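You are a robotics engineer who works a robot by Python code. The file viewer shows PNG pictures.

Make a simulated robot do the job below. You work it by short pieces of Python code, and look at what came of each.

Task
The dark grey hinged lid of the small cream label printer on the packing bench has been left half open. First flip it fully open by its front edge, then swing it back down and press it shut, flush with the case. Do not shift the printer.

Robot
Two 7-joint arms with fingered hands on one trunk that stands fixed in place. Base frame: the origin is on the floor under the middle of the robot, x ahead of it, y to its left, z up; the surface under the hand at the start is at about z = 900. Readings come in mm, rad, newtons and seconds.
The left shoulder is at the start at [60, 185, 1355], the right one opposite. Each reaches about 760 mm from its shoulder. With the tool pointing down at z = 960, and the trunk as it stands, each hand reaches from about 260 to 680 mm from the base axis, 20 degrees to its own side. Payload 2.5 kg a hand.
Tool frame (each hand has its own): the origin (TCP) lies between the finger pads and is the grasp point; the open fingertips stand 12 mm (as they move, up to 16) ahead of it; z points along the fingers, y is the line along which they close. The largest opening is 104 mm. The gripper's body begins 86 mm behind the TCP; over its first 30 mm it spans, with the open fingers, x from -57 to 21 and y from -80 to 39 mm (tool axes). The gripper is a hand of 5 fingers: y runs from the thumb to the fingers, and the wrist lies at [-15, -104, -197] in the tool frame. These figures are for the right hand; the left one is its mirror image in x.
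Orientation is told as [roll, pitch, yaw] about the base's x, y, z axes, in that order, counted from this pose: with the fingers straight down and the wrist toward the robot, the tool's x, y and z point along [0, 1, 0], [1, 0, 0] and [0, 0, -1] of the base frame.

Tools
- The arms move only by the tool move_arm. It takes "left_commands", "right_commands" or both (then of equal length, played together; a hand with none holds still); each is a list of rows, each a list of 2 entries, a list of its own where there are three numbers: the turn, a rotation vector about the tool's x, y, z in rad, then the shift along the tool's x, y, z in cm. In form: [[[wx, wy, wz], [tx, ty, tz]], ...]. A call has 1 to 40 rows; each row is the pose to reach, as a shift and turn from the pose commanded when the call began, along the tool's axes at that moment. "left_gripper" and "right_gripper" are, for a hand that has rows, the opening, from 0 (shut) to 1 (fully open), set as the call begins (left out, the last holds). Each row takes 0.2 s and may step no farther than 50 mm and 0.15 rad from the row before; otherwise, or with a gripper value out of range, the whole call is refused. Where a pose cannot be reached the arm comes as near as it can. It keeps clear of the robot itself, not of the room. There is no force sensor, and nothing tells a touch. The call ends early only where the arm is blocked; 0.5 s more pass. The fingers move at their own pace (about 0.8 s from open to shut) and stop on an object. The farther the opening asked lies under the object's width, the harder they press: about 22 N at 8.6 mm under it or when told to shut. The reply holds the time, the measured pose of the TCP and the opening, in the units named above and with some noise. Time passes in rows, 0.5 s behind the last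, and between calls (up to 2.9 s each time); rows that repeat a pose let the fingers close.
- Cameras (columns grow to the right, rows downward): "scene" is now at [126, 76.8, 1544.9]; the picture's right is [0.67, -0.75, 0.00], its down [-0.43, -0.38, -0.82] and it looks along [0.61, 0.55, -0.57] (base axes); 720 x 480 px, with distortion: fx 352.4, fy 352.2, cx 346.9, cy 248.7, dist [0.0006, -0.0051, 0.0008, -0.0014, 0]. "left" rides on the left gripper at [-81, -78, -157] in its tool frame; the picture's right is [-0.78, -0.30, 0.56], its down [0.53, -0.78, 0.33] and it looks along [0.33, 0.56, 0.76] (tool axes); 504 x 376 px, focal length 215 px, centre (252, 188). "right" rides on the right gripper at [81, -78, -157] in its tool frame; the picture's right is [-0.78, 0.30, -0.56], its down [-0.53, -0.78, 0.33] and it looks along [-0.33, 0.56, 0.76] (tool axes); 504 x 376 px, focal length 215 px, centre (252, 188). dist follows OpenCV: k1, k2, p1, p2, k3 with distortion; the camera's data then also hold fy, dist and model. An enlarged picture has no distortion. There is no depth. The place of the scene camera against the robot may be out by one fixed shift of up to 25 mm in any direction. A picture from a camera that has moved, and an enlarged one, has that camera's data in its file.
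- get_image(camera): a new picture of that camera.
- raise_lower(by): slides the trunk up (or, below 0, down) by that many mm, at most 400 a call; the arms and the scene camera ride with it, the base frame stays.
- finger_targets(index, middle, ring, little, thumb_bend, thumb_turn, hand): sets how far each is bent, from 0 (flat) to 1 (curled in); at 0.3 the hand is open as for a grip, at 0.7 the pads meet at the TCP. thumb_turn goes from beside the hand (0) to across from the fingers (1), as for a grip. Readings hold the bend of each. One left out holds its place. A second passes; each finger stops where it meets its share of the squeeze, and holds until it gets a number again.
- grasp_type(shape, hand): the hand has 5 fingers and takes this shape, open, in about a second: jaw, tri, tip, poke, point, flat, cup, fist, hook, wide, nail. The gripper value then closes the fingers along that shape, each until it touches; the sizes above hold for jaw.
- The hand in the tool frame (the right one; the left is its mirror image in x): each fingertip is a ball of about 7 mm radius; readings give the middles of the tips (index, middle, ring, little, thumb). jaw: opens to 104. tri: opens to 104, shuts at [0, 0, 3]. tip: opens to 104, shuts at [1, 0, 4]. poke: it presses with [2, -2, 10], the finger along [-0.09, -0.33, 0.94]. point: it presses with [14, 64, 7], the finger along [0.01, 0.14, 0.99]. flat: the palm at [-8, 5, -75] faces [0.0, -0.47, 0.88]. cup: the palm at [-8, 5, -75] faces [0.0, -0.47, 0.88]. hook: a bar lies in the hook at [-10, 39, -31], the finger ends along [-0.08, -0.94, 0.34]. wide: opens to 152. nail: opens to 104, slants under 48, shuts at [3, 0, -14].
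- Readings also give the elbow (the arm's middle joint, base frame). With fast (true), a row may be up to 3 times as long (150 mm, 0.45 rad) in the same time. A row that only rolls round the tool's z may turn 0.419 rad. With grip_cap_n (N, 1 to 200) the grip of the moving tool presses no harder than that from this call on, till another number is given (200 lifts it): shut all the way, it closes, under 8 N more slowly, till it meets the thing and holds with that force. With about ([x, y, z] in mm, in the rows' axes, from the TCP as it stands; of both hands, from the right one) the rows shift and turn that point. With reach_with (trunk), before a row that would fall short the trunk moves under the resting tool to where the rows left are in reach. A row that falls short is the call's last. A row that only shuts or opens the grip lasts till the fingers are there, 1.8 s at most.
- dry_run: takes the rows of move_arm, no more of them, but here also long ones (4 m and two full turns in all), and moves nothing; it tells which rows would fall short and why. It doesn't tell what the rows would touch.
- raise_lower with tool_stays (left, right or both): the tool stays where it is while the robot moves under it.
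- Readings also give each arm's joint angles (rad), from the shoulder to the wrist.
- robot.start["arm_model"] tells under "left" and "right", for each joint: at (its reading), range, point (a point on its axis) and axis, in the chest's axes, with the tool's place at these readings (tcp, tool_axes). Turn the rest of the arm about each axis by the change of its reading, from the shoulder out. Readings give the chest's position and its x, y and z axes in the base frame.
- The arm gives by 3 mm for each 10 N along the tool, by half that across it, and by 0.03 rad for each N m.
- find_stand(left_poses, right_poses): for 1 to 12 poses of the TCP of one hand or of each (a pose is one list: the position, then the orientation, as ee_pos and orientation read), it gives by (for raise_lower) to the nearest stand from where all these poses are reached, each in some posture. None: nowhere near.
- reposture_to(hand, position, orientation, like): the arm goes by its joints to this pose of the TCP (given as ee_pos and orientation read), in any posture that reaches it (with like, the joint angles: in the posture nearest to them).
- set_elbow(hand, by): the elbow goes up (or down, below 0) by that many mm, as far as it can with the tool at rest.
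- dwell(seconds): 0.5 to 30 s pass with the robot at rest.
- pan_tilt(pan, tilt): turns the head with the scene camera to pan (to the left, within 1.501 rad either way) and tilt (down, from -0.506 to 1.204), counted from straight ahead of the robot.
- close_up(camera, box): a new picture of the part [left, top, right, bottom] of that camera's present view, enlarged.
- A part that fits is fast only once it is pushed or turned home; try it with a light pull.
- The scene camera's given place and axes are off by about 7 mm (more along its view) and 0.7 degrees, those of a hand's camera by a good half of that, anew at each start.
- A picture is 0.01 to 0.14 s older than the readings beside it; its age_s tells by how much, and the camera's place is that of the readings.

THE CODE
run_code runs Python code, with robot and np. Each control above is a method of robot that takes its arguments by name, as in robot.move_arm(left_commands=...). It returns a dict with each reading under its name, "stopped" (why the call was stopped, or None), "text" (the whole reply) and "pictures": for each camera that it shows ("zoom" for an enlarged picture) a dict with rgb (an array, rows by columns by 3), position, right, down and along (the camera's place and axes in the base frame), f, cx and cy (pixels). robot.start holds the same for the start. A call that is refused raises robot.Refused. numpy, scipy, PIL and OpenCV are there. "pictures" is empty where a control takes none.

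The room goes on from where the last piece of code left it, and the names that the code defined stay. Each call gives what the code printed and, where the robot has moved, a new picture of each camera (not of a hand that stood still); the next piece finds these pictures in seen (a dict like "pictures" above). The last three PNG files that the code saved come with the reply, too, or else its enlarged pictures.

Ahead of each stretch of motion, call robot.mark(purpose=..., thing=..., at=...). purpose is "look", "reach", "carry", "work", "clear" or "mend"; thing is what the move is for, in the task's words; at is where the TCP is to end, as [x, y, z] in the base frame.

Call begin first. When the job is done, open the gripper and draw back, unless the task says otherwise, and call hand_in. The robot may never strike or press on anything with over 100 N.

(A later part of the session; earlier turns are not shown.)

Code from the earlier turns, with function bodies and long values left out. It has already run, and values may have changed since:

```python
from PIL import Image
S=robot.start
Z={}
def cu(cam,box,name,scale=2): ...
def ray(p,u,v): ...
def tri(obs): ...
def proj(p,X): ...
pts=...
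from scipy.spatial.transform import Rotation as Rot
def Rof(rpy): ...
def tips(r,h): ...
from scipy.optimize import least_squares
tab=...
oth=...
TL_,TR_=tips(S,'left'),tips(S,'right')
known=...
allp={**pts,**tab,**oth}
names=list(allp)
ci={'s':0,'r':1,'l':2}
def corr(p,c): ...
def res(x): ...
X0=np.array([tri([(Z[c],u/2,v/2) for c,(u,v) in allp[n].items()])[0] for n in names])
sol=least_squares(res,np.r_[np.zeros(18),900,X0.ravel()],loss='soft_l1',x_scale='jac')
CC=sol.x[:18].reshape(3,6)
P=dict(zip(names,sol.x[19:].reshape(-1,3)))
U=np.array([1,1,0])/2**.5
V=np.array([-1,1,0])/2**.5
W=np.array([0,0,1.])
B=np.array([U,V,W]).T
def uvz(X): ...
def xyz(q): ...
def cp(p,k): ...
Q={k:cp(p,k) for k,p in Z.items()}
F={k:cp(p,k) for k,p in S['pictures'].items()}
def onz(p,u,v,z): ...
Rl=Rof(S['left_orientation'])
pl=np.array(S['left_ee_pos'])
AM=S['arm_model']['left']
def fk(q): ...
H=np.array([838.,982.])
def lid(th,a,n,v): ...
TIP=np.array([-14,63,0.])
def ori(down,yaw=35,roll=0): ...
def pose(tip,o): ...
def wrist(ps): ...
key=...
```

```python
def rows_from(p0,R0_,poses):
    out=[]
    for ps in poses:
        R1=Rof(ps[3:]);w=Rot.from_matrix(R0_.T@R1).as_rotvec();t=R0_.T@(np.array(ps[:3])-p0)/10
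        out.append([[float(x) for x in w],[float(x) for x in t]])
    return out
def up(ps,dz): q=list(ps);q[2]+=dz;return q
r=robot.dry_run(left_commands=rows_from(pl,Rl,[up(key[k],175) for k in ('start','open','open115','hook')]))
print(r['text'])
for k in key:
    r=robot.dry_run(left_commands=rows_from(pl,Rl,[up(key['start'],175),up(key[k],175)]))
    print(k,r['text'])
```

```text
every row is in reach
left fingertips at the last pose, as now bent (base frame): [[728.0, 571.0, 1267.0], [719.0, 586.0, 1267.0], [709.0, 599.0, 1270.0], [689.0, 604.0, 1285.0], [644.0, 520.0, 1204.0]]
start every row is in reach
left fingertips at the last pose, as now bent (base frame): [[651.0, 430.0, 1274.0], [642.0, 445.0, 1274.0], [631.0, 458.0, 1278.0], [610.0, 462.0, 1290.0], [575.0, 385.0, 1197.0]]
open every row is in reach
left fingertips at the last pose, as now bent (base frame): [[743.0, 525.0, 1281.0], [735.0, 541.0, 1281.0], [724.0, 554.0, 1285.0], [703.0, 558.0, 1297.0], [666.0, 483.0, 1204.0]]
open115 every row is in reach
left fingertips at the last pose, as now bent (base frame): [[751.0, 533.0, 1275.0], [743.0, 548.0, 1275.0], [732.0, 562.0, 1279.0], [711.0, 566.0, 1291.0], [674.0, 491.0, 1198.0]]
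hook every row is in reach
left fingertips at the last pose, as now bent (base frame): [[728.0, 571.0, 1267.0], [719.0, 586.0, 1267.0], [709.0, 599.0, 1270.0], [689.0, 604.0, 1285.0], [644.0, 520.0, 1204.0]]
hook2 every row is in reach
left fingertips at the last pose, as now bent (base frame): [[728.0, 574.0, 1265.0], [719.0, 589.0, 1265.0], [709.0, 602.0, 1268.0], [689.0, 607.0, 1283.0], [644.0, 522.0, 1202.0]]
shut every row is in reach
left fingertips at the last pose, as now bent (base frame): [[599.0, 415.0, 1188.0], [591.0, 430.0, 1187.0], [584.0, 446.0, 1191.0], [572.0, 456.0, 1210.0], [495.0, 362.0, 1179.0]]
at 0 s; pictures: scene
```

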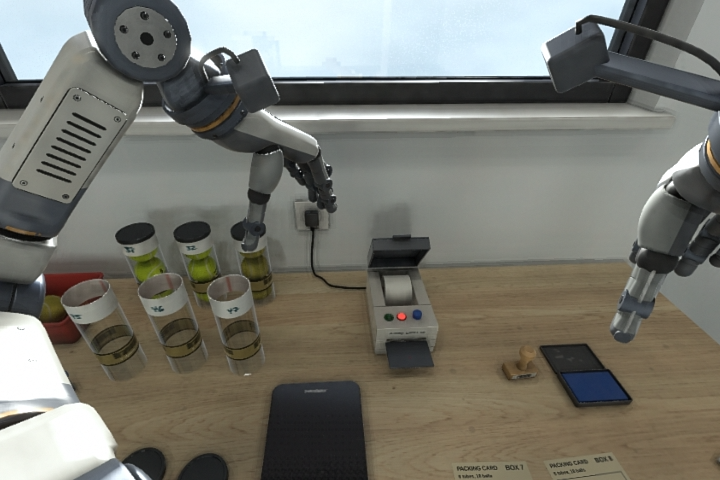

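```python
for u,dn in ((924,57),(928,57),(932,57),(940,57),(920,62),(920,66)):
    ps=pose(xyz([u,-120,1098]),ori(dn))
    r=robot.dry_run(left_commands=rows_from(pl,Rl,[up(key['start'],175),up(key['open'],175),up(ps,175)]))
    print(u,dn,round(np.linalg.norm(wrist(ps)-np.array([60.6,184.2,1180])),1),r['text'].split('left fingertips')[0])
print(r.keys())
```

```text
924 57 529.7 every row is in reach

928 57 533.5 every row is in reach

932 57 537.4 left hand would fall short: row 3 (row 3: the arm is stretched; short by 8.0 mm and 0.017 rad; no clear posture reaches the last pose from here; with reach_with the robot looks for a place from which the rows are in reach)

940 57 545.1 left hand would fall short: row 3 (row 3: the arm is stretched; short by 18.0 mm and 0.052 rad; no clear posture reaches the last pose from here; with reach_with the robot looks for a place from which the rows are in reach)

920 62 533.3 every row is in reach

920 66 541.2 left hand would fall short: row 3 (row 3: the arm is stretched; short by 8.0 mm and 0.052 rad; no clear posture reaches the last pose from here; with reach_with the robot looks for a place from which the rows are in reach)

dict_keys(['stopped', 'text', 'left hand would fall short', 'left fingertips at the last pose, as now bent (base frame)', 'pictures'])
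at 0 s; pictures: scene
```

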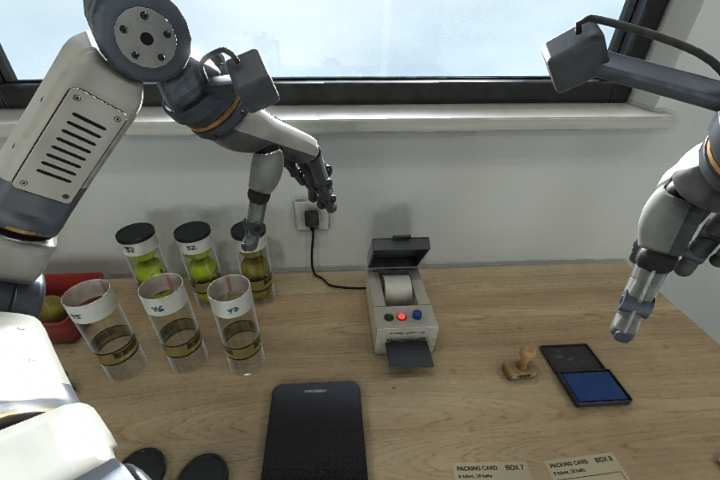

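```python
robot.mark(purpose='reach',thing='front edge of the printer lid',at=[float(x) for x in key['start'][:3]])
r=robot.raise_lower(by=-175); print(r['text'])
r=robot.grasp_type(shape='point',hand='left'); print(r['text'])
```

```text
clock: 2.7
left_ee_pos: [335.6, 374.4, 1149.2]
left_orientation: [0.001, -0.001, 0.0]
left_grip_width: 103.6
left_shape: jaw
left_bend: [0.3, 0.3, 0.3, 0.3, 0.3, 0.97]
left_fingertips: [[-6.3, 58.2, 3.4], [11.3, 59.0, 4.2], [28.4, 60.4, -0.2], [43.0, 57.1, -18.5], [0.2, -58.4, 1.8]]
left_joint angles: [-0.3, 1.431, 1.122, 2.028, 1.573, -1.759, 0.337]
left_elbow: [62.4, 457.4, 1157.7]
right_ee_pos: [438.1, 58.2, 1167.1]
right_orientation: [0.0, 0.001, 0.0]
right_grip_width: 103.7
right_shape: jaw
right_bend: [0.3, 0.3, 0.3, 0.3, 0.3, 0.97]
right_fingertips: [[5.9, 58.0, 3.5], [-11.5, 59.2, 4.8], [-28.2, 59.5, 0.4], [-43.0, 57.0, -18.9], [-0.3, -59.5, 2.5]]
right_joint angles: [2.051, 0.164, -1.442, 1.583, -1.735, 1.674, -1.742]
right_elbow: [298.6, -208.3, 1307.6]
trunk travel left (down, up): [-575.0, 365.0]
chest position: [-0.4, 0.4, 1179.6]
chest axes: [[1.0, 0.0, 0.0], [0.0, 1.0, 0.0], [0.0, 0.0, 1.0]]
head pan, tilt: [0.73, 0.609]
clock: 4.3
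left_ee_pos: [335.5, 374.3, 1148.7]
left_orientation: [0.001, -0.001, 0.0]
left_grip_width: 0.0
left_shape: point
left_bend: [0.27, 0.96, 0.97, 0.95, 1.0, 0.6]
left_fingertips: [[-14.1, 64.1, -0.2], [9.4, -8.2, -52.0], [24.4, -10.1, -58.3], [37.7, -10.5, -59.7], [-17.8, 32.9, -27.0]]
left_joint angles: [-0.302, 1.431, 1.122, 2.03, 1.573, -1.759, 0.337]
left_elbow: [60.5, 453.4, 1156.7]
right_ee_pos: [438.2, 58.1, 1166.6]
right_orientation: [0.0, 0.001, 0.0]
right_grip_width: 103.7
right_shape: jaw
right_bend: [0.3, 0.3, 0.3, 0.3, 0.3, 0.97]
right_fingertips: [[5.9, 58.0, 3.5], [-11.5, 59.2, 4.8], [-28.2, 59.5, 0.4], [-43.0, 57.0, -18.9], [-0.3, -59.5, 2.5]]
right_joint angles: [2.049, 0.164, -1.442, 1.585, -1.735, 1.674, -1.74]
right_elbow: [298.6, -208.3, 1307.6]
trunk travel left (down, up): [-575.0, 365.0]
chest position: [-0.4, 0.4, 1179.6]
chest axes: [[1.0, 0.0, 0.0], [0.0, 1.0, 0.0], [0.0, 0.0, 1.0]]
head pan, tilt: [0.73, 0.609]
at 4 s; pictures: scene, right, left
```

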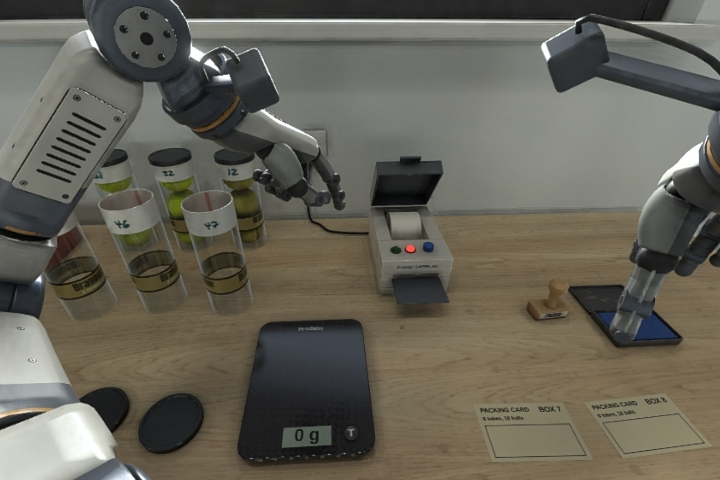

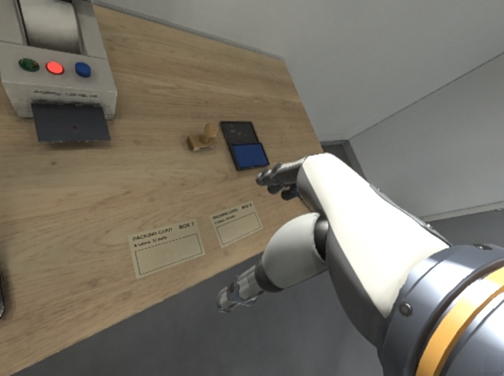

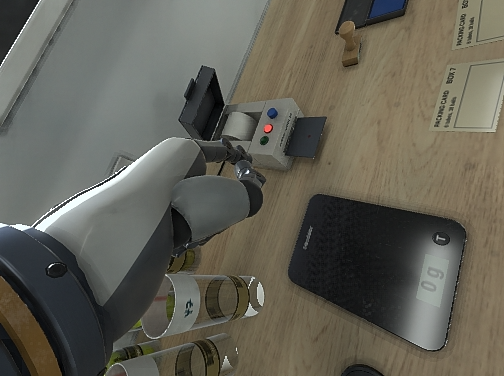

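```python
S1=r
cu('scene',[345,148,465,228],'s5')
cu('scene',[340,210,480,310],'s6')
cu('left',[165,55,335,182],'l4')
```

```text
s5 2109.4 11.2 605.1 (482, 720, 3)
s6 1697.0 55.5 186.7 (482, 720, 3)
l4 635.6 257.9 393.8 (376, 504, 3)
at 4 s; pictures: s5.png, s6.png, l4.png
```

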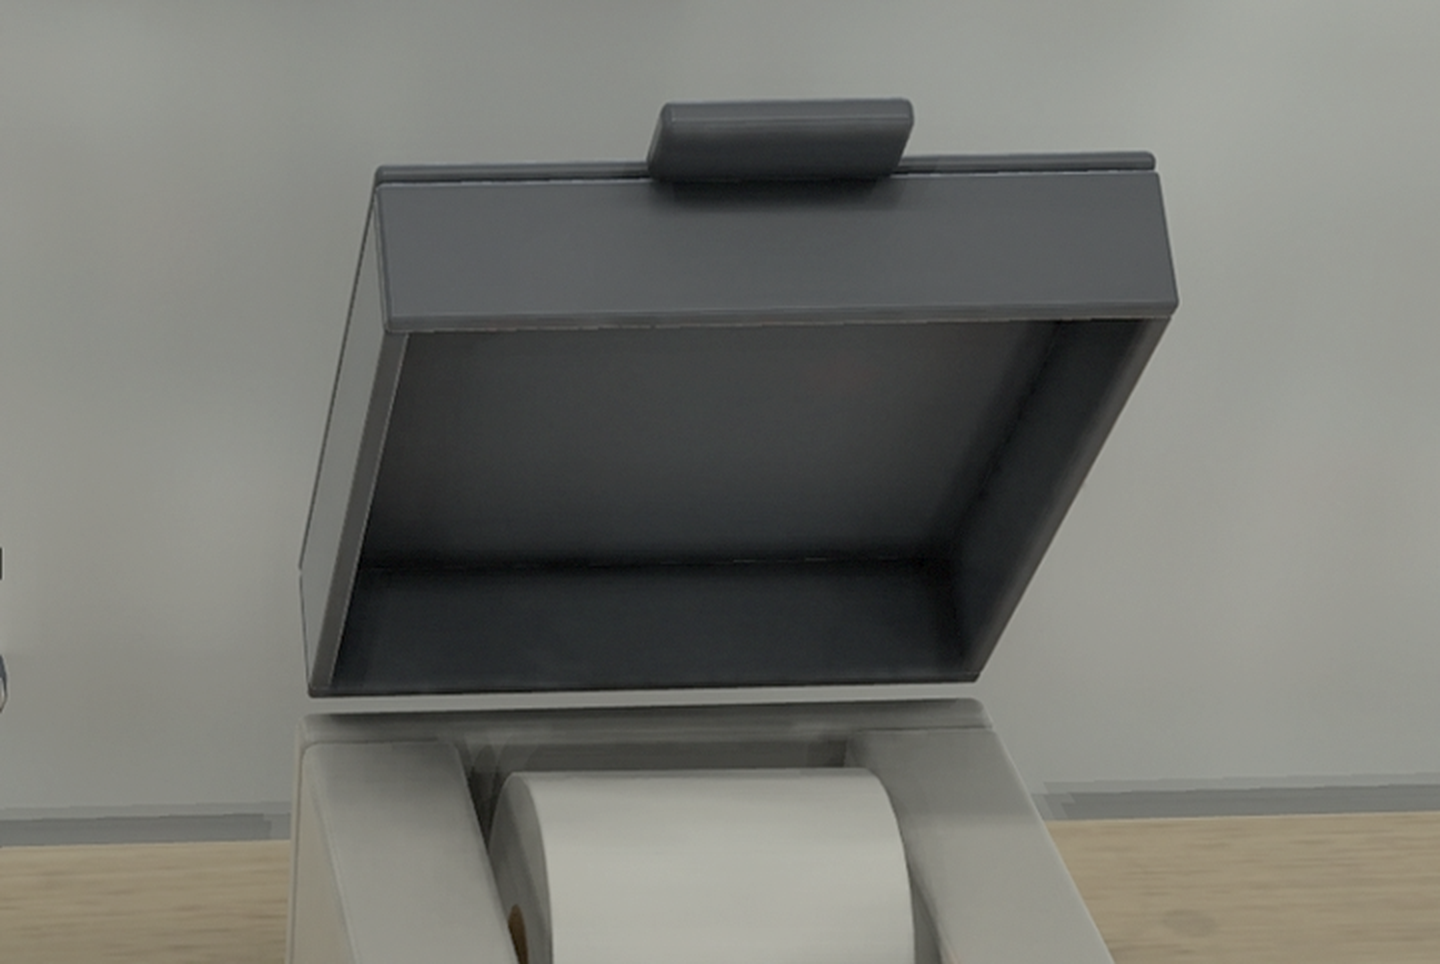

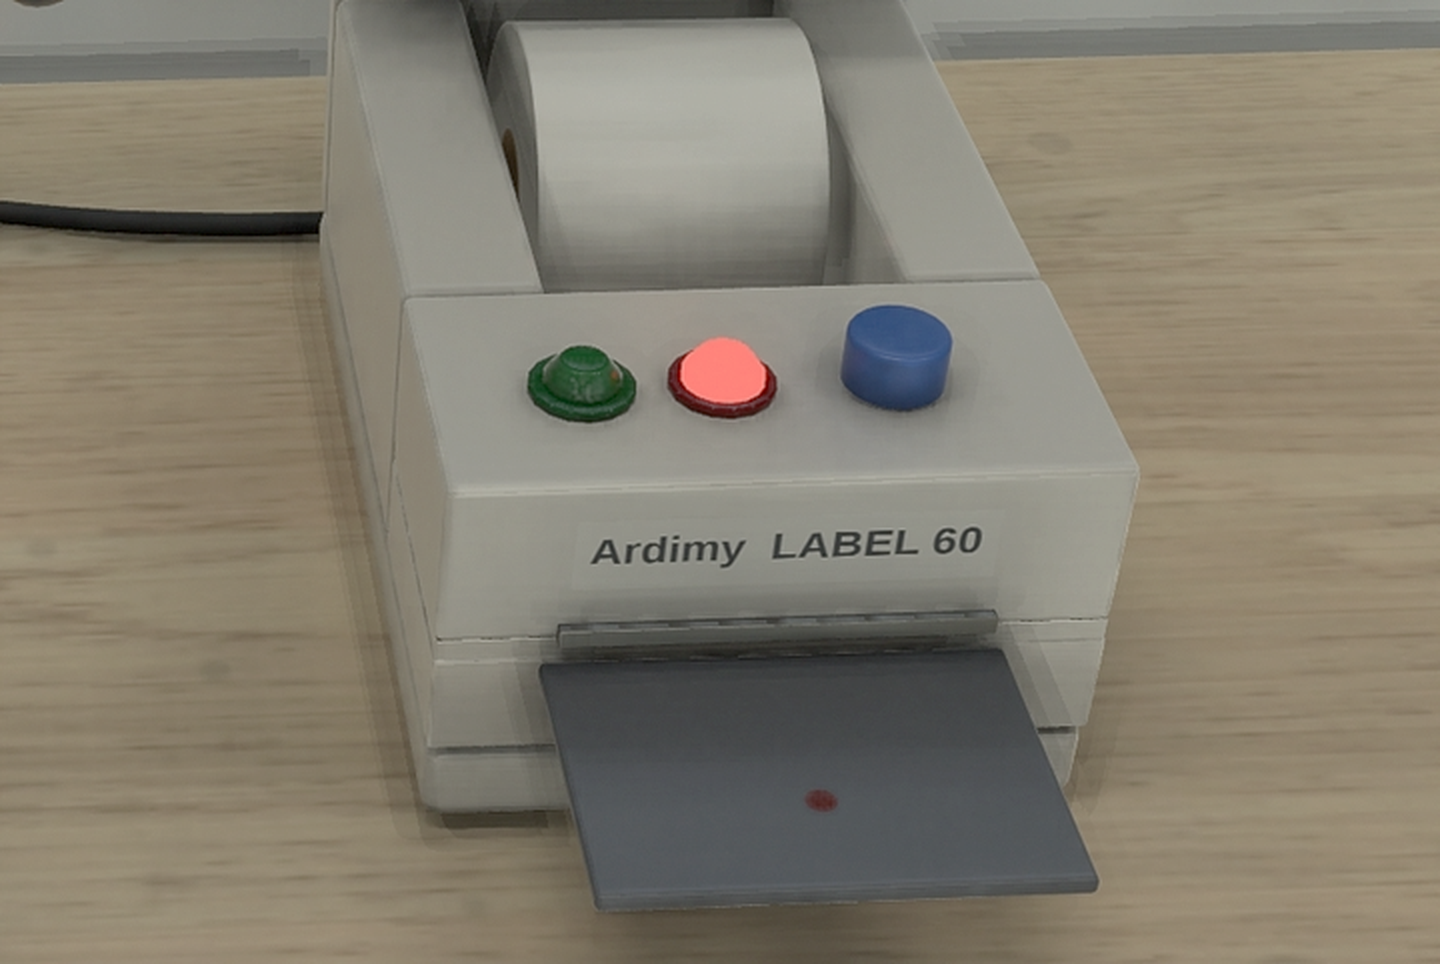

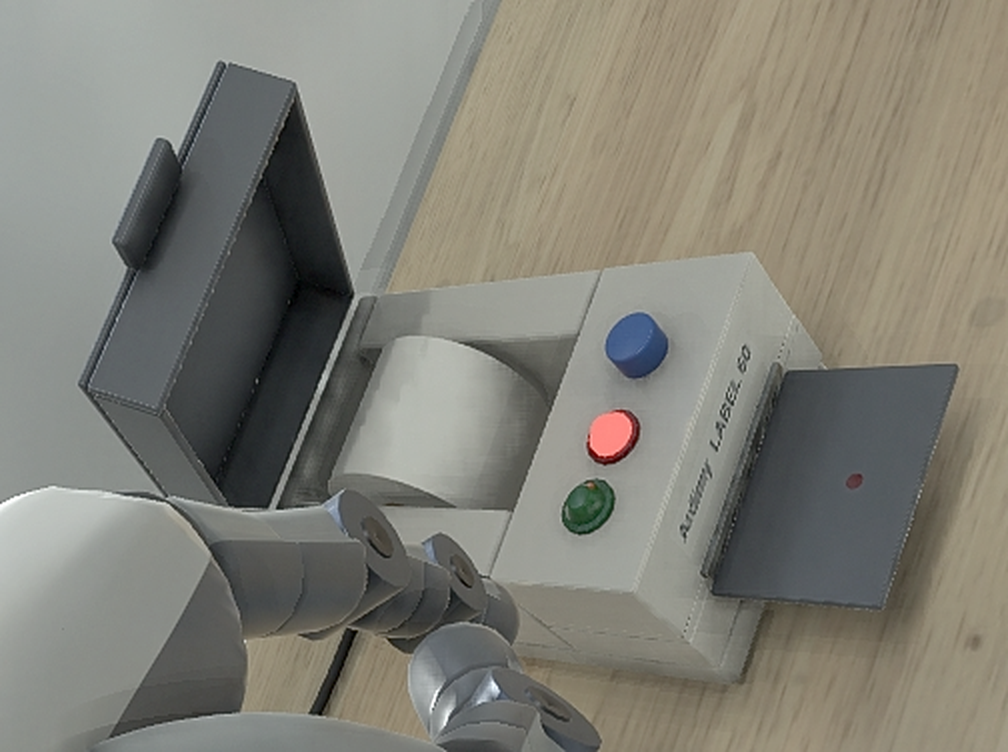

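```python
cu('scene',[260,115,395,240],'s7')
cu('scene',[465,270,715,470],'s8')
cu('right',[0,0,190,150],'r3')
```

```text
s7 1356.7 434.1 515.6 (482, 720, 3)
s8 838.1 -190.3 -50.5 (482, 720, 3)
r3 538.2 631.7 471.3 (376, 504, 3)
at 4 s; pictures: s7.png, s8.png, r3.png
```

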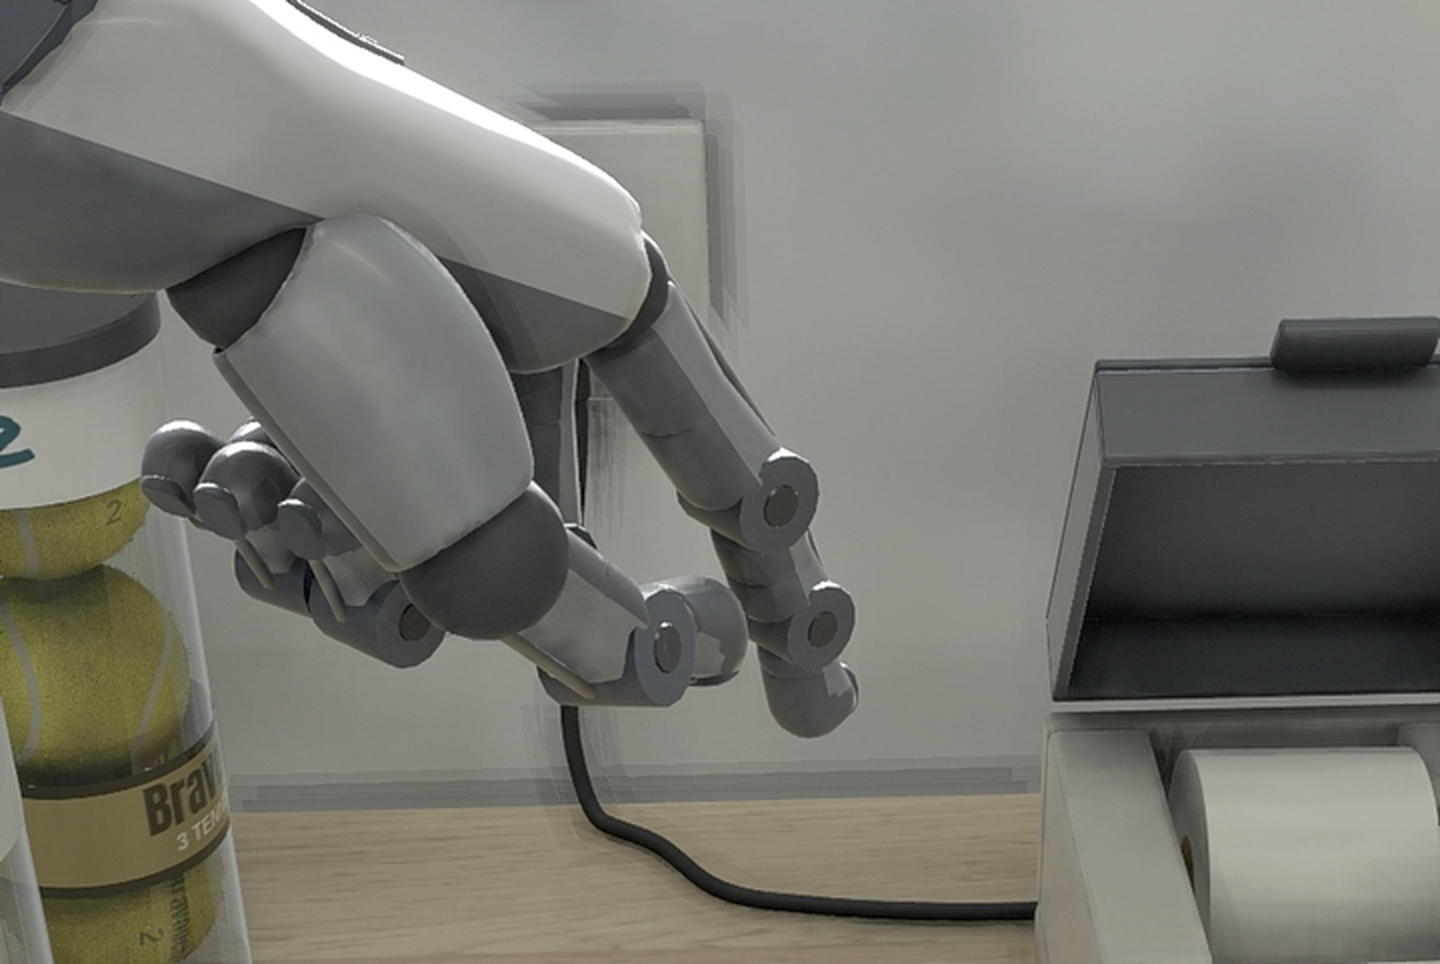

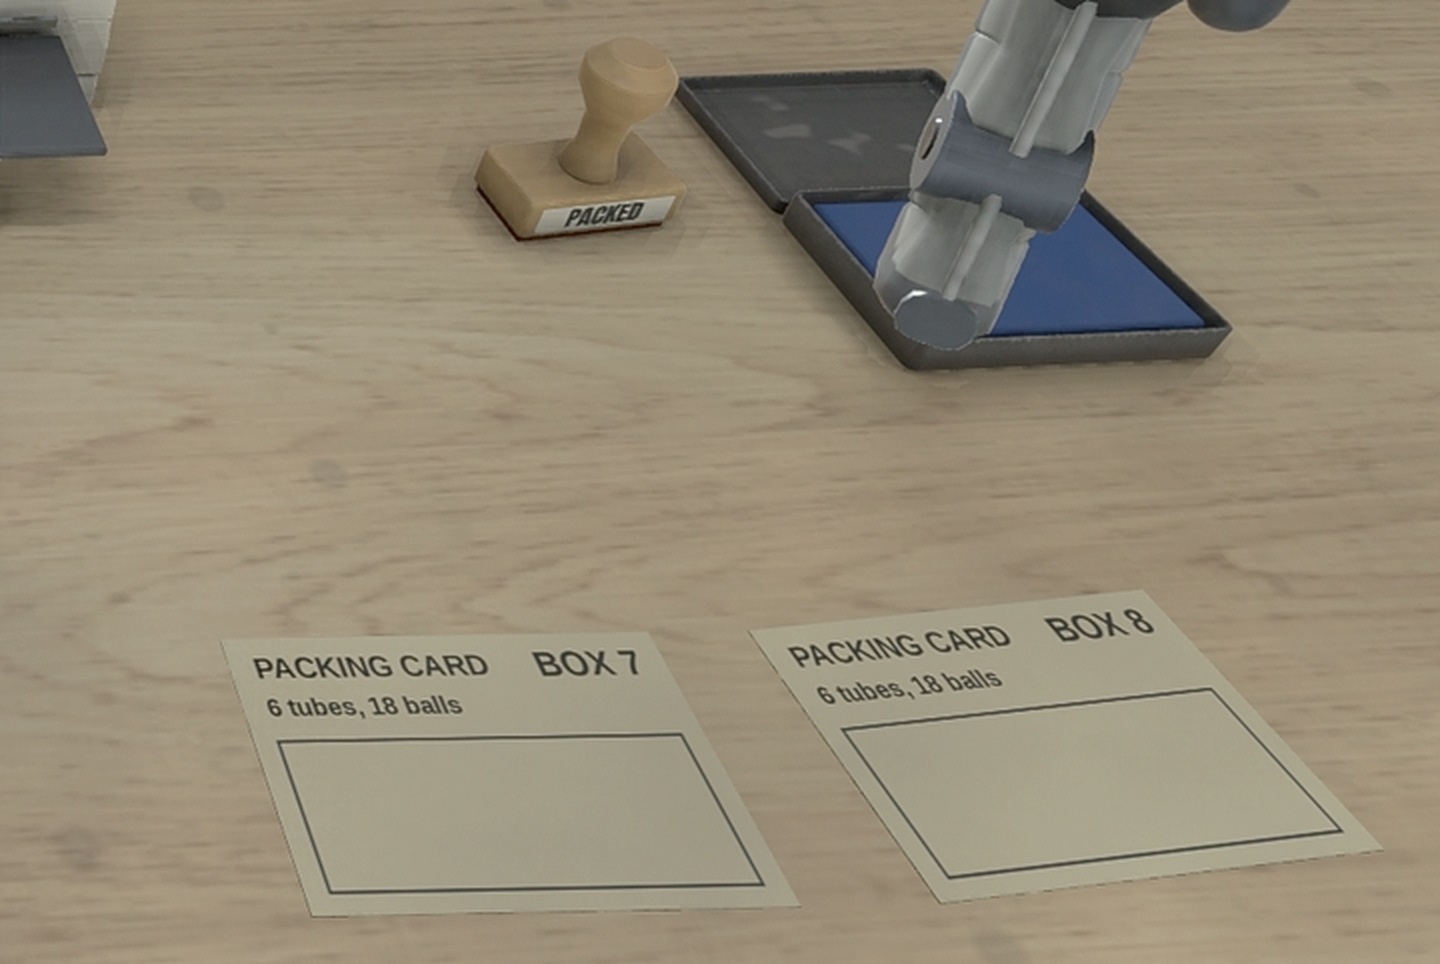

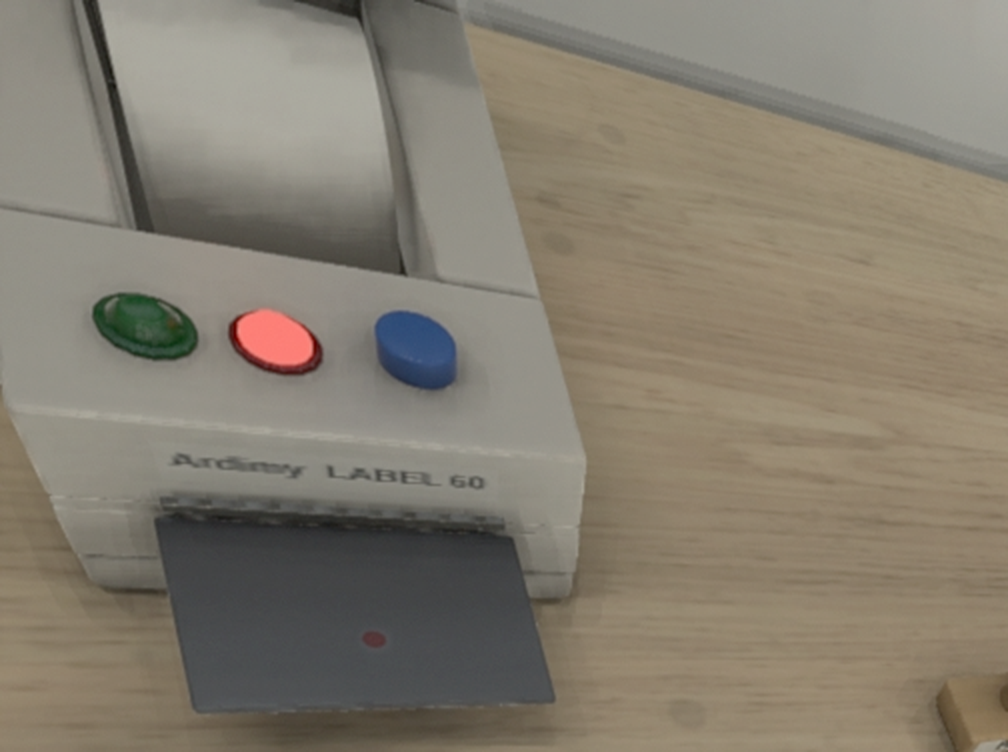

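```python
add={'TR':dict(s5=(1152,154),l4=(221,63)),'BR':dict(s5=(1177,305),l4=(297,83)),'TL':dict(s5=(379,168),l4=(80,385)),'BL':dict(s5=(386,329),l4=(160,413)),
'hR':dict(s5=(977,680),l4=(353,294)),'hL':dict(s5=(311,696)),'cR':dict(s5=(980,700),l4=(362,296)),'cL':dict(s5=(303,718)),
'sR':dict(s6=(1040,279),l4=(602,270),r3=(540,298)),'sL':dict(s6=(405,299)),'tabR':dict(s5=(908,100),l4=(160,139)),'tabL':dict(s5=(666,105),l4=(113,241)),
'fR':dict(s6=(1137,467),l4=(751,253),r3=(584,458)),'fL':dict(s6=(452,490),l4=(636,593),r3=(12,408)),'dot':dict(s6=(821,801),l4=(854,481),r3=(374,639)),
'k3':dict(s5=(1188,923),r3=(611,133)),'k1':dict(s8=(204,197),r3=(687,711)),'k2':dict(s8=(327,472)),
'c7TL':dict(s8=(220,640)),'c7TR':dict(s8=(648,632)),'c7BL':dict(s8=(312,916)),'c7BR':dict(s8=(801,906)),
'c8TL':dict(s8=(749,631)),'c8TR':dict(s8=(1143,590)),'c8BL':dict(s8=(942,903)),'c8BR':dict(s8=(1384,849)),'pb':dict(s8=(813,205)),'pf':dict(s8=(1231,327))}
for k,o in add.items(): allp[k].update(o)
allp['trayR']=dict(s6=(1098,881),l4=(957,365),r3=(554,697),l2=(313,598))
allp['trayL']=dict(s6=(596,901),l4=(882,607),r3=(194,707),l2=(274,739))
names=list(allp)
known.append(('s7',tips(S1,'left')[0],(808,692)))
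X0=np.array([P[n] if n in P else tri([(Z[c],u/2,v/2) for c,(u,v) in allp[n].items()])[0] for n in names])
sol=least_squares(res,np.r_[CC.ravel(),897,X0.ravel()],loss='soft_l1',x_scale='jac')
CC=sol.x[:18].reshape(3,6)
np.set_printoptions(precision=4); print(CC,sol.x[18],sol.cost,len(sol.fun),np.abs(sol.fun).max()); np.set_printoptions(precision=1)
P=dict(zip(names,sol.x[19:].reshape(-1,3)))
for n in list(pts)+['trayR','trayL']: print(n,uvz(P[n]))
Q={k:cp(p,k) for k,p in Z.items()}
x=tri([(Q['s2'],1089/2,664/2),(Q['s7'],711/2,398/2)]);print('socket lower right',uvz(x[0]),x[1])
def onu(p,uu,vv,u):
    o,d=ray(p,uu,vv);return uvz(o+d*(u-o@U)/(d@U))
for u in(930,950,970,990): print(u,onu(Q['s2'],400,198,u),onu(Q['s7'],330,62,u))
print('table back',uvz(onz(Q['s5'],600,409,sol.x[18])))
print('roll top',tri([(Q['s5'],700/2,769/2),(Q['s1'],660/2,570/2)]))
```

```text
[[-16.6142   7.4129   6.9065  -0.005   -0.0027  -0.0006]
 [  0.8981  -4.041   -2.4031  -0.0037  -0.0095   0.001 ]
 [ -0.5494   2.7599   4.2654  -0.01    -0.0057   0.0117]] 900.3997557694244 50.63803101743146 340 6.968036090799252
TR [ 782.9 -233.3 1108.1]
BR [ 758.8 -232.8 1093.3]
TL [ 782.  -108.8 1109.5]
BL [ 759.7 -108.1 1092.6]
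hR [ 833.5 -232.3  987.4]
hL [ 833.1 -108.4  987.8]
cR [ 832.9 -233.7  983.7]
cL [ 831.5 -106.3  984.6]
sR [ 701.5 -234.1  982.7]
sL [ 699.3 -105.7  984.9]
tabR [ 772.8 -189.8 1122. ]
tabL [ 773.2 -151.9 1122.3]
red [ 664.1 -161.8  988.9]
fR [ 637.  -234.   983.6]
fL [ 636.4 -106.4  983.4]
dot [ 594.  -169.8  943.9]
trayR [ 571.7 -214.   943. ]
trayL [ 571.1 -125.6  943.7]
socket lower right [ 945.8  -12.1 1035.7] [0.4, 0.4]
930 [ 930.    59.6 1128.9] [ 930.    -0.9 1124.6]
950 [ 950.    61.6 1118.6] [ 950.    -0.5 1118.6]
970 [ 970.    63.6 1108.2] [ 970.    -0.  1112.6]
990 [ 990.    65.5 1097.9] [ 990.     0.4 1106.6]
table back [ 928.7 -316.3  900.4]
roll top (array([682.5, 440.6, 992.6]), [2.1, 2.1])
at 4 s; pictures: none, as the robot has not moved
```

```python
from scipy.spatial.transform import Slerp
H=np.array([835.5,984.3]); TIP=np.array([-14.1,64.1,-0.2])
cmd=[335.7,374.2,1149.0,0.001,-0.001,0.0]
def interp(a,b,n,ease=True):
    sl=Slerp([0,1],Rot.from_euler('xyz',[a[3:],b[3:]]));out=[]
    for i in range(1,n+1):
        s=i/n
        if ease: s=0.5*s+0.5*(3*s*s-2*s**3)
        out.append(list(np.array(a[:3])*(1-s)+np.array(b[:3])*s)+list(sl(min(s,1)).as_euler('xyz')))
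    return out
def report(r):
    print('stopped',r['stopped'],'clock',r['clock']);
    print('tcp',r['left_ee_pos'],r['left_orientation'],'cmd',np.array(cmd[:3]),np.round(cmd[3:],3).tolist())
    print('tips uvz',uvz(tips(r,'left')[[0,4]]).tolist(),'bend',r['left_bend'],'index',r['left_fingertips'][0])
    print('elbow',r['left_elbow'],'q',r['left_joint angles'],'chest',r['chest position'])
def go(poses,dry=False,**k):
    global cmd,last
    rows=rows_from(np.array(cmd[:3]),Rof(cmd[3:]),poses)
    if dry: print(robot.dry_run(left_commands=rows)['text']);return
    last=robot.move_arm(left_commands=rows,**k);cmd=list(poses[-1]);report(last);return last
O1=ori(52,33)
pre=pose(lid(55,146,-5,-166),O1)
path=interp(cmd,pre,10)
go(path,dry=True)
robot.mark(purpose='reach',thing='front edge of the printer lid',at=[float(x) for x in pre[:3]])
r=robot.finger_targets(thumb_bend=0.45,thumb_turn=0.97,hand='left');print(r['left_bend'],r['left_fingertips'])
if r['left_fingertips'][4][1]>-60 and r['left_fingertips'][0][1]>60:
    go(path)
```

```text
every row is in reach
left fingertips at the last pose, as now bent (base frame): [[646.0, 411.0, 1101.0], [559.0, 382.0, 1097.0], [545.0, 393.0, 1101.0], [537.0, 403.0, 1102.0], [613.0, 385.0, 1103.0]]
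[0.29, 1.0, 1.0, 0.98, 0.42, 0.99] [[-14.5, 62.3, 0.1], [8.5, -6.7, -57.4], [25.3, -9.8, -61.4], [37.1, -10.7, -65.0], [-5.7, -25.4, 4.5]]
stopped None clock 8.1
tcp [594.6, 395.5, 1061.2] [-0.005, -0.66, 0.574] cmd [ 596.1  395.7 1061.4] [0.0, -0.663, 0.576]
tips uvz [[745.2012308479342, -165.29297864830002, 1099.375455840424], [668.5186916852314, -137.80562573659196, 1032.9711365722635]] bend [0.29, 1.0, 1.0, 0.98, 0.44, 0.99] index [-14.5, 62.3, 0.1]
elbow [200.9, 402.9, 1258.3] q [-0.97, 2.154, 0.648, 1.735, 0.339, -1.045, 1.927] chest [-0.7, 0.5, 1179.6]
at 8 s; pictures: scene, left
```

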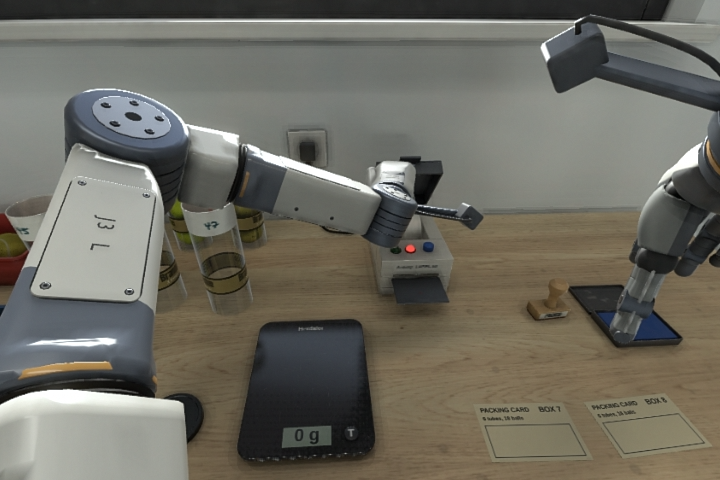

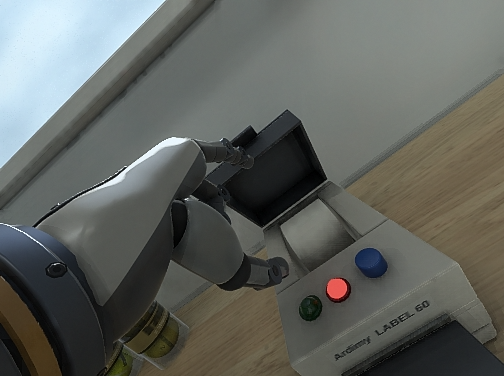

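```python
from PIL import ImageDraw
def model(th):
    L=[]
    vl,vr=-108.3,-233.2
    def box(a0,a1,n0,n1,v0,v1):
        c=[(a,n,v) for a in(a0,a1) for n in(n0,n1) for v in(v0,v1)]
        for i in range(8):
            for j in range(i+1,8):
                if sum(x!=y for x,y in zip(c[i],c[j]))==1: L.append((lid(th,*c[i]),lid(th,*c[j])))
    box(4,132.7,0,28.2,vl,vr);box(132.7,148.8,22.5,28.2,-151.5,-190.3)
    return L
CASE=[(xyz(a),xyz(b)) for a,b in [((636.7,-106.3,983.8),(636.7,-234,983.8)),((636.7,-106.3,983.8),(832.3,-106.3,983.8)),((636.7,-234,983.8),(832.3,-234,983.8)),((832.3,-106.3,983.8),(832.3,-234,983.8)),((700.5,-106.3,983.8),(700.5,-234,983.8))]]
def overlay(name,th,r=None):
    p=cp(Z[name],name);im=Image.open(name+'.png').convert('RGB');d=ImageDraw.Draw(im)
    for a,b in model(th): d.line([tuple(proj(p,a)*2),tuple(proj(p,b)*2)],fill=(0,255,0),width=1)
    for a,b in CASE: d.line([tuple(proj(p,a)*2),tuple(proj(p,b)*2)],fill=(255,255,0),width=1)
    if r is not None:
        t=tips(r,'left')[0];c=proj(p,t)*2;rad=7.5*2*p['f']/((t-p['position'])@p['along'])
        d.ellipse([c[0]-rad,c[1]-rad,c[0]+rad,c[1]+rad],outline=(255,0,0))
    im.save(name+'_o.png')
cu('left',[195,100,345,212],'l5');overlay('l5',55,last)
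cu('left',[240,170,480,350],'l6');overlay('l6',55,last)
```

```text
l5 720.8 191.6 295.4 (376, 504, 3)
l6 448.5 26.4 37.6 (376, 504, 3)
at 8 s; pictures: l5_o.png, l6.png, l6_o.png
```

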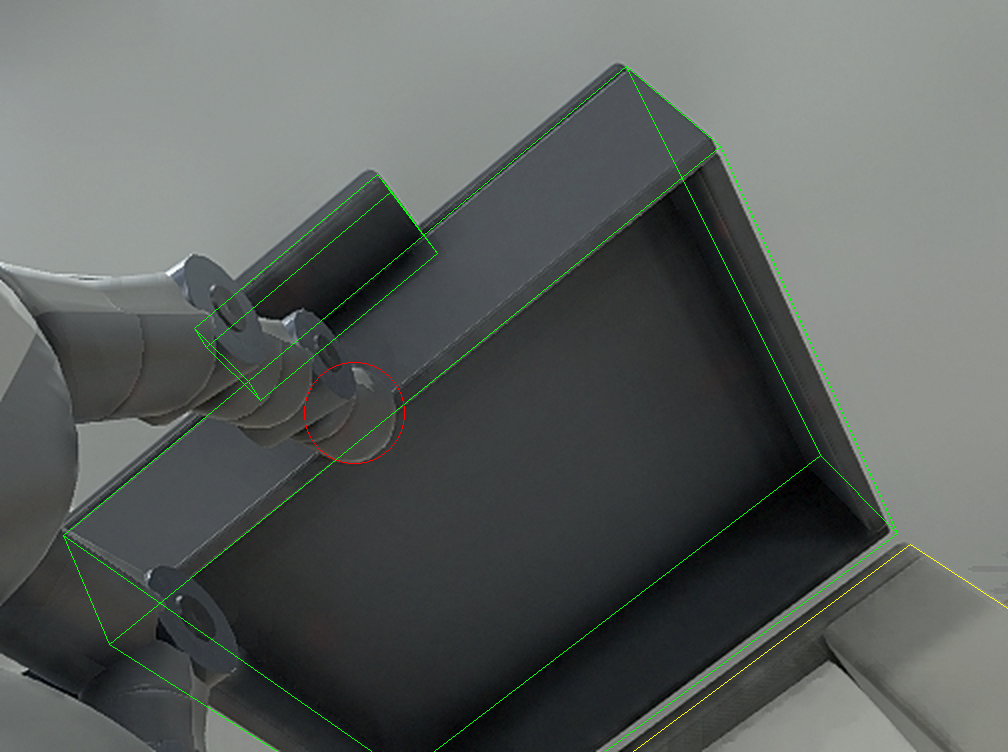

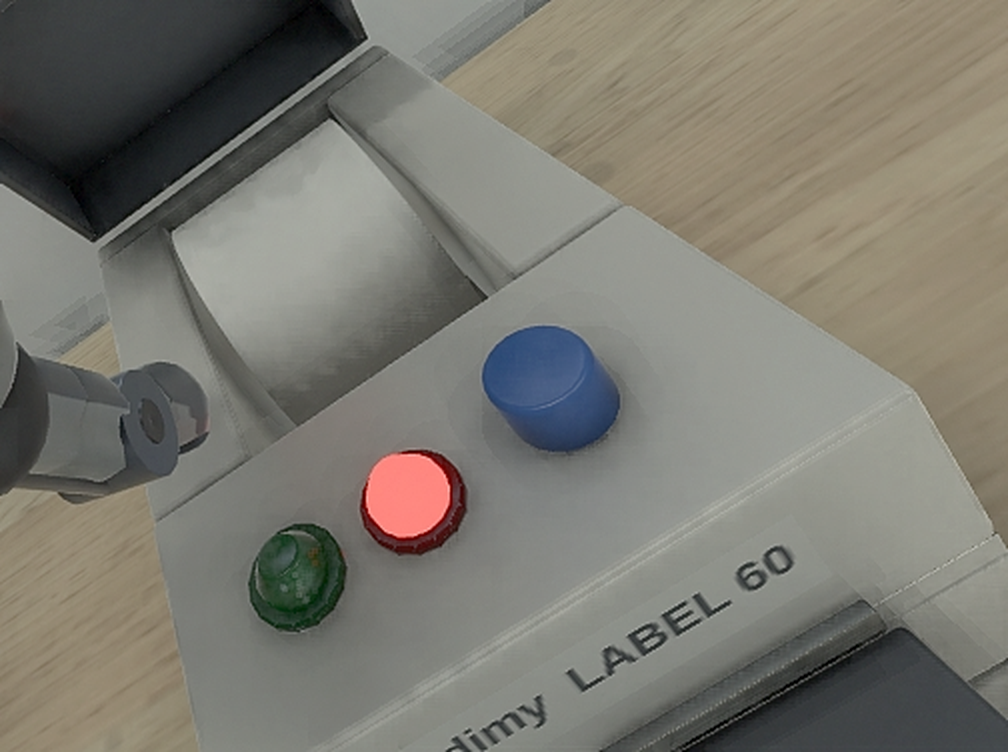

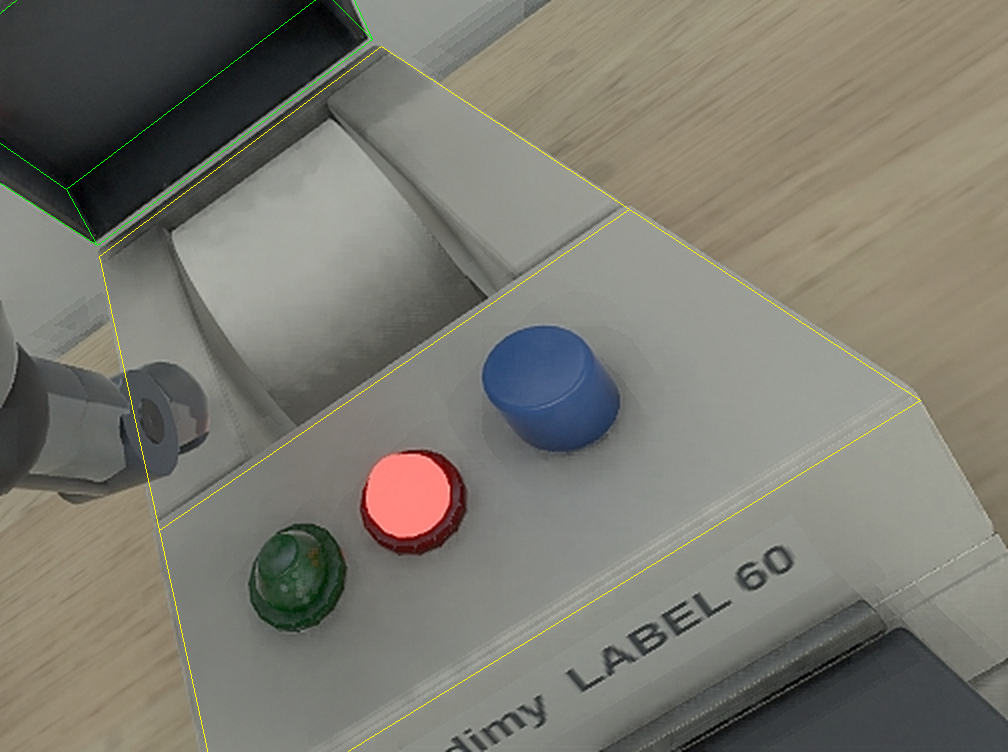

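```python
TIP=np.array([-14.5,62.3,0.1])
def op(th,a=143,n=15,v=-164): return pose(lid(th,a,n,v),O1)
sweep=[op(55,144.5,4,-165),op(55,143.5,12,-165)]+[op(t) for t in (57.5,62,67,72,77,82,87,91,94.5,97)]
rest=[op(105),op(110),pose(xyz([890,-140,1125]),ori(55,34)),pose(xyz([915,-120,1118]),ori(56,35)),pose(xyz([919,-120,1100]),ori(57,35))]
rest+=[pose(lid(t,128,36,-124),ori(d,35)) for t,d in((100,64),(90,71),(70,80),(50,85),(25,88),(0,88))]
go(sweep+rest,dry=True)
robot.mark(purpose='work',thing='flip the printer lid open by its front edge',at=[float(x) for x in sweep[-1][:3]])
go(sweep)
cu('left',[195,100,375,235],'l7');overlay('l7',97,last)
cu('scene',[340,130,490,230],'s9');overlay('s9',97,last)
```

```text
left hand would fall short: row 14, 16, 17 (row 14: joint 1, 2 at its end (1 is at the shoulder); short by 12.0 mm and 0.0 rad; another posture of the arm reaches the last pose; with reach_with the robot looks for a place from which the rows are in reach)
left fingertips at the last pose, as now bent (base frame): [[587.0, 413.0, 1020.0], [516.0, 391.0, 1075.0], [504.0, 402.0, 1080.0], [497.0, 412.0, 1083.0], [496.0, 361.0, 1014.0]]
stopped None clock 10.9
tcp [680.7, 483.1, 1084.8] [-0.004, -0.658, 0.574] cmd [ 680.5  483.1 1086.1] [0.0, -0.663, 0.576]
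tips uvz [[868.1089109816465, -164.25014495493627, 1122.8654399186412], [791.2908466795593, -136.7306920255072, 1056.6312742082969]] bend [0.29, 1.0, 1.0, 0.98, 0.44, 0.99] index [-14.5, 62.3, 0.1]
elbow [253.0, 361.2, 1250.7] q [-1.14, 2.384, 0.604, 0.99, 0.616, -0.515, 1.772] chest [-0.3, 0.3, 1180.2]
l7 598.0 160.1 245.1 (376, 504, 3)
s9 1686.5 33.0 570.7 (482, 720, 3)
at 11 s; pictures: scene, left, l7_o.png, s9.png, s9_o.png
```

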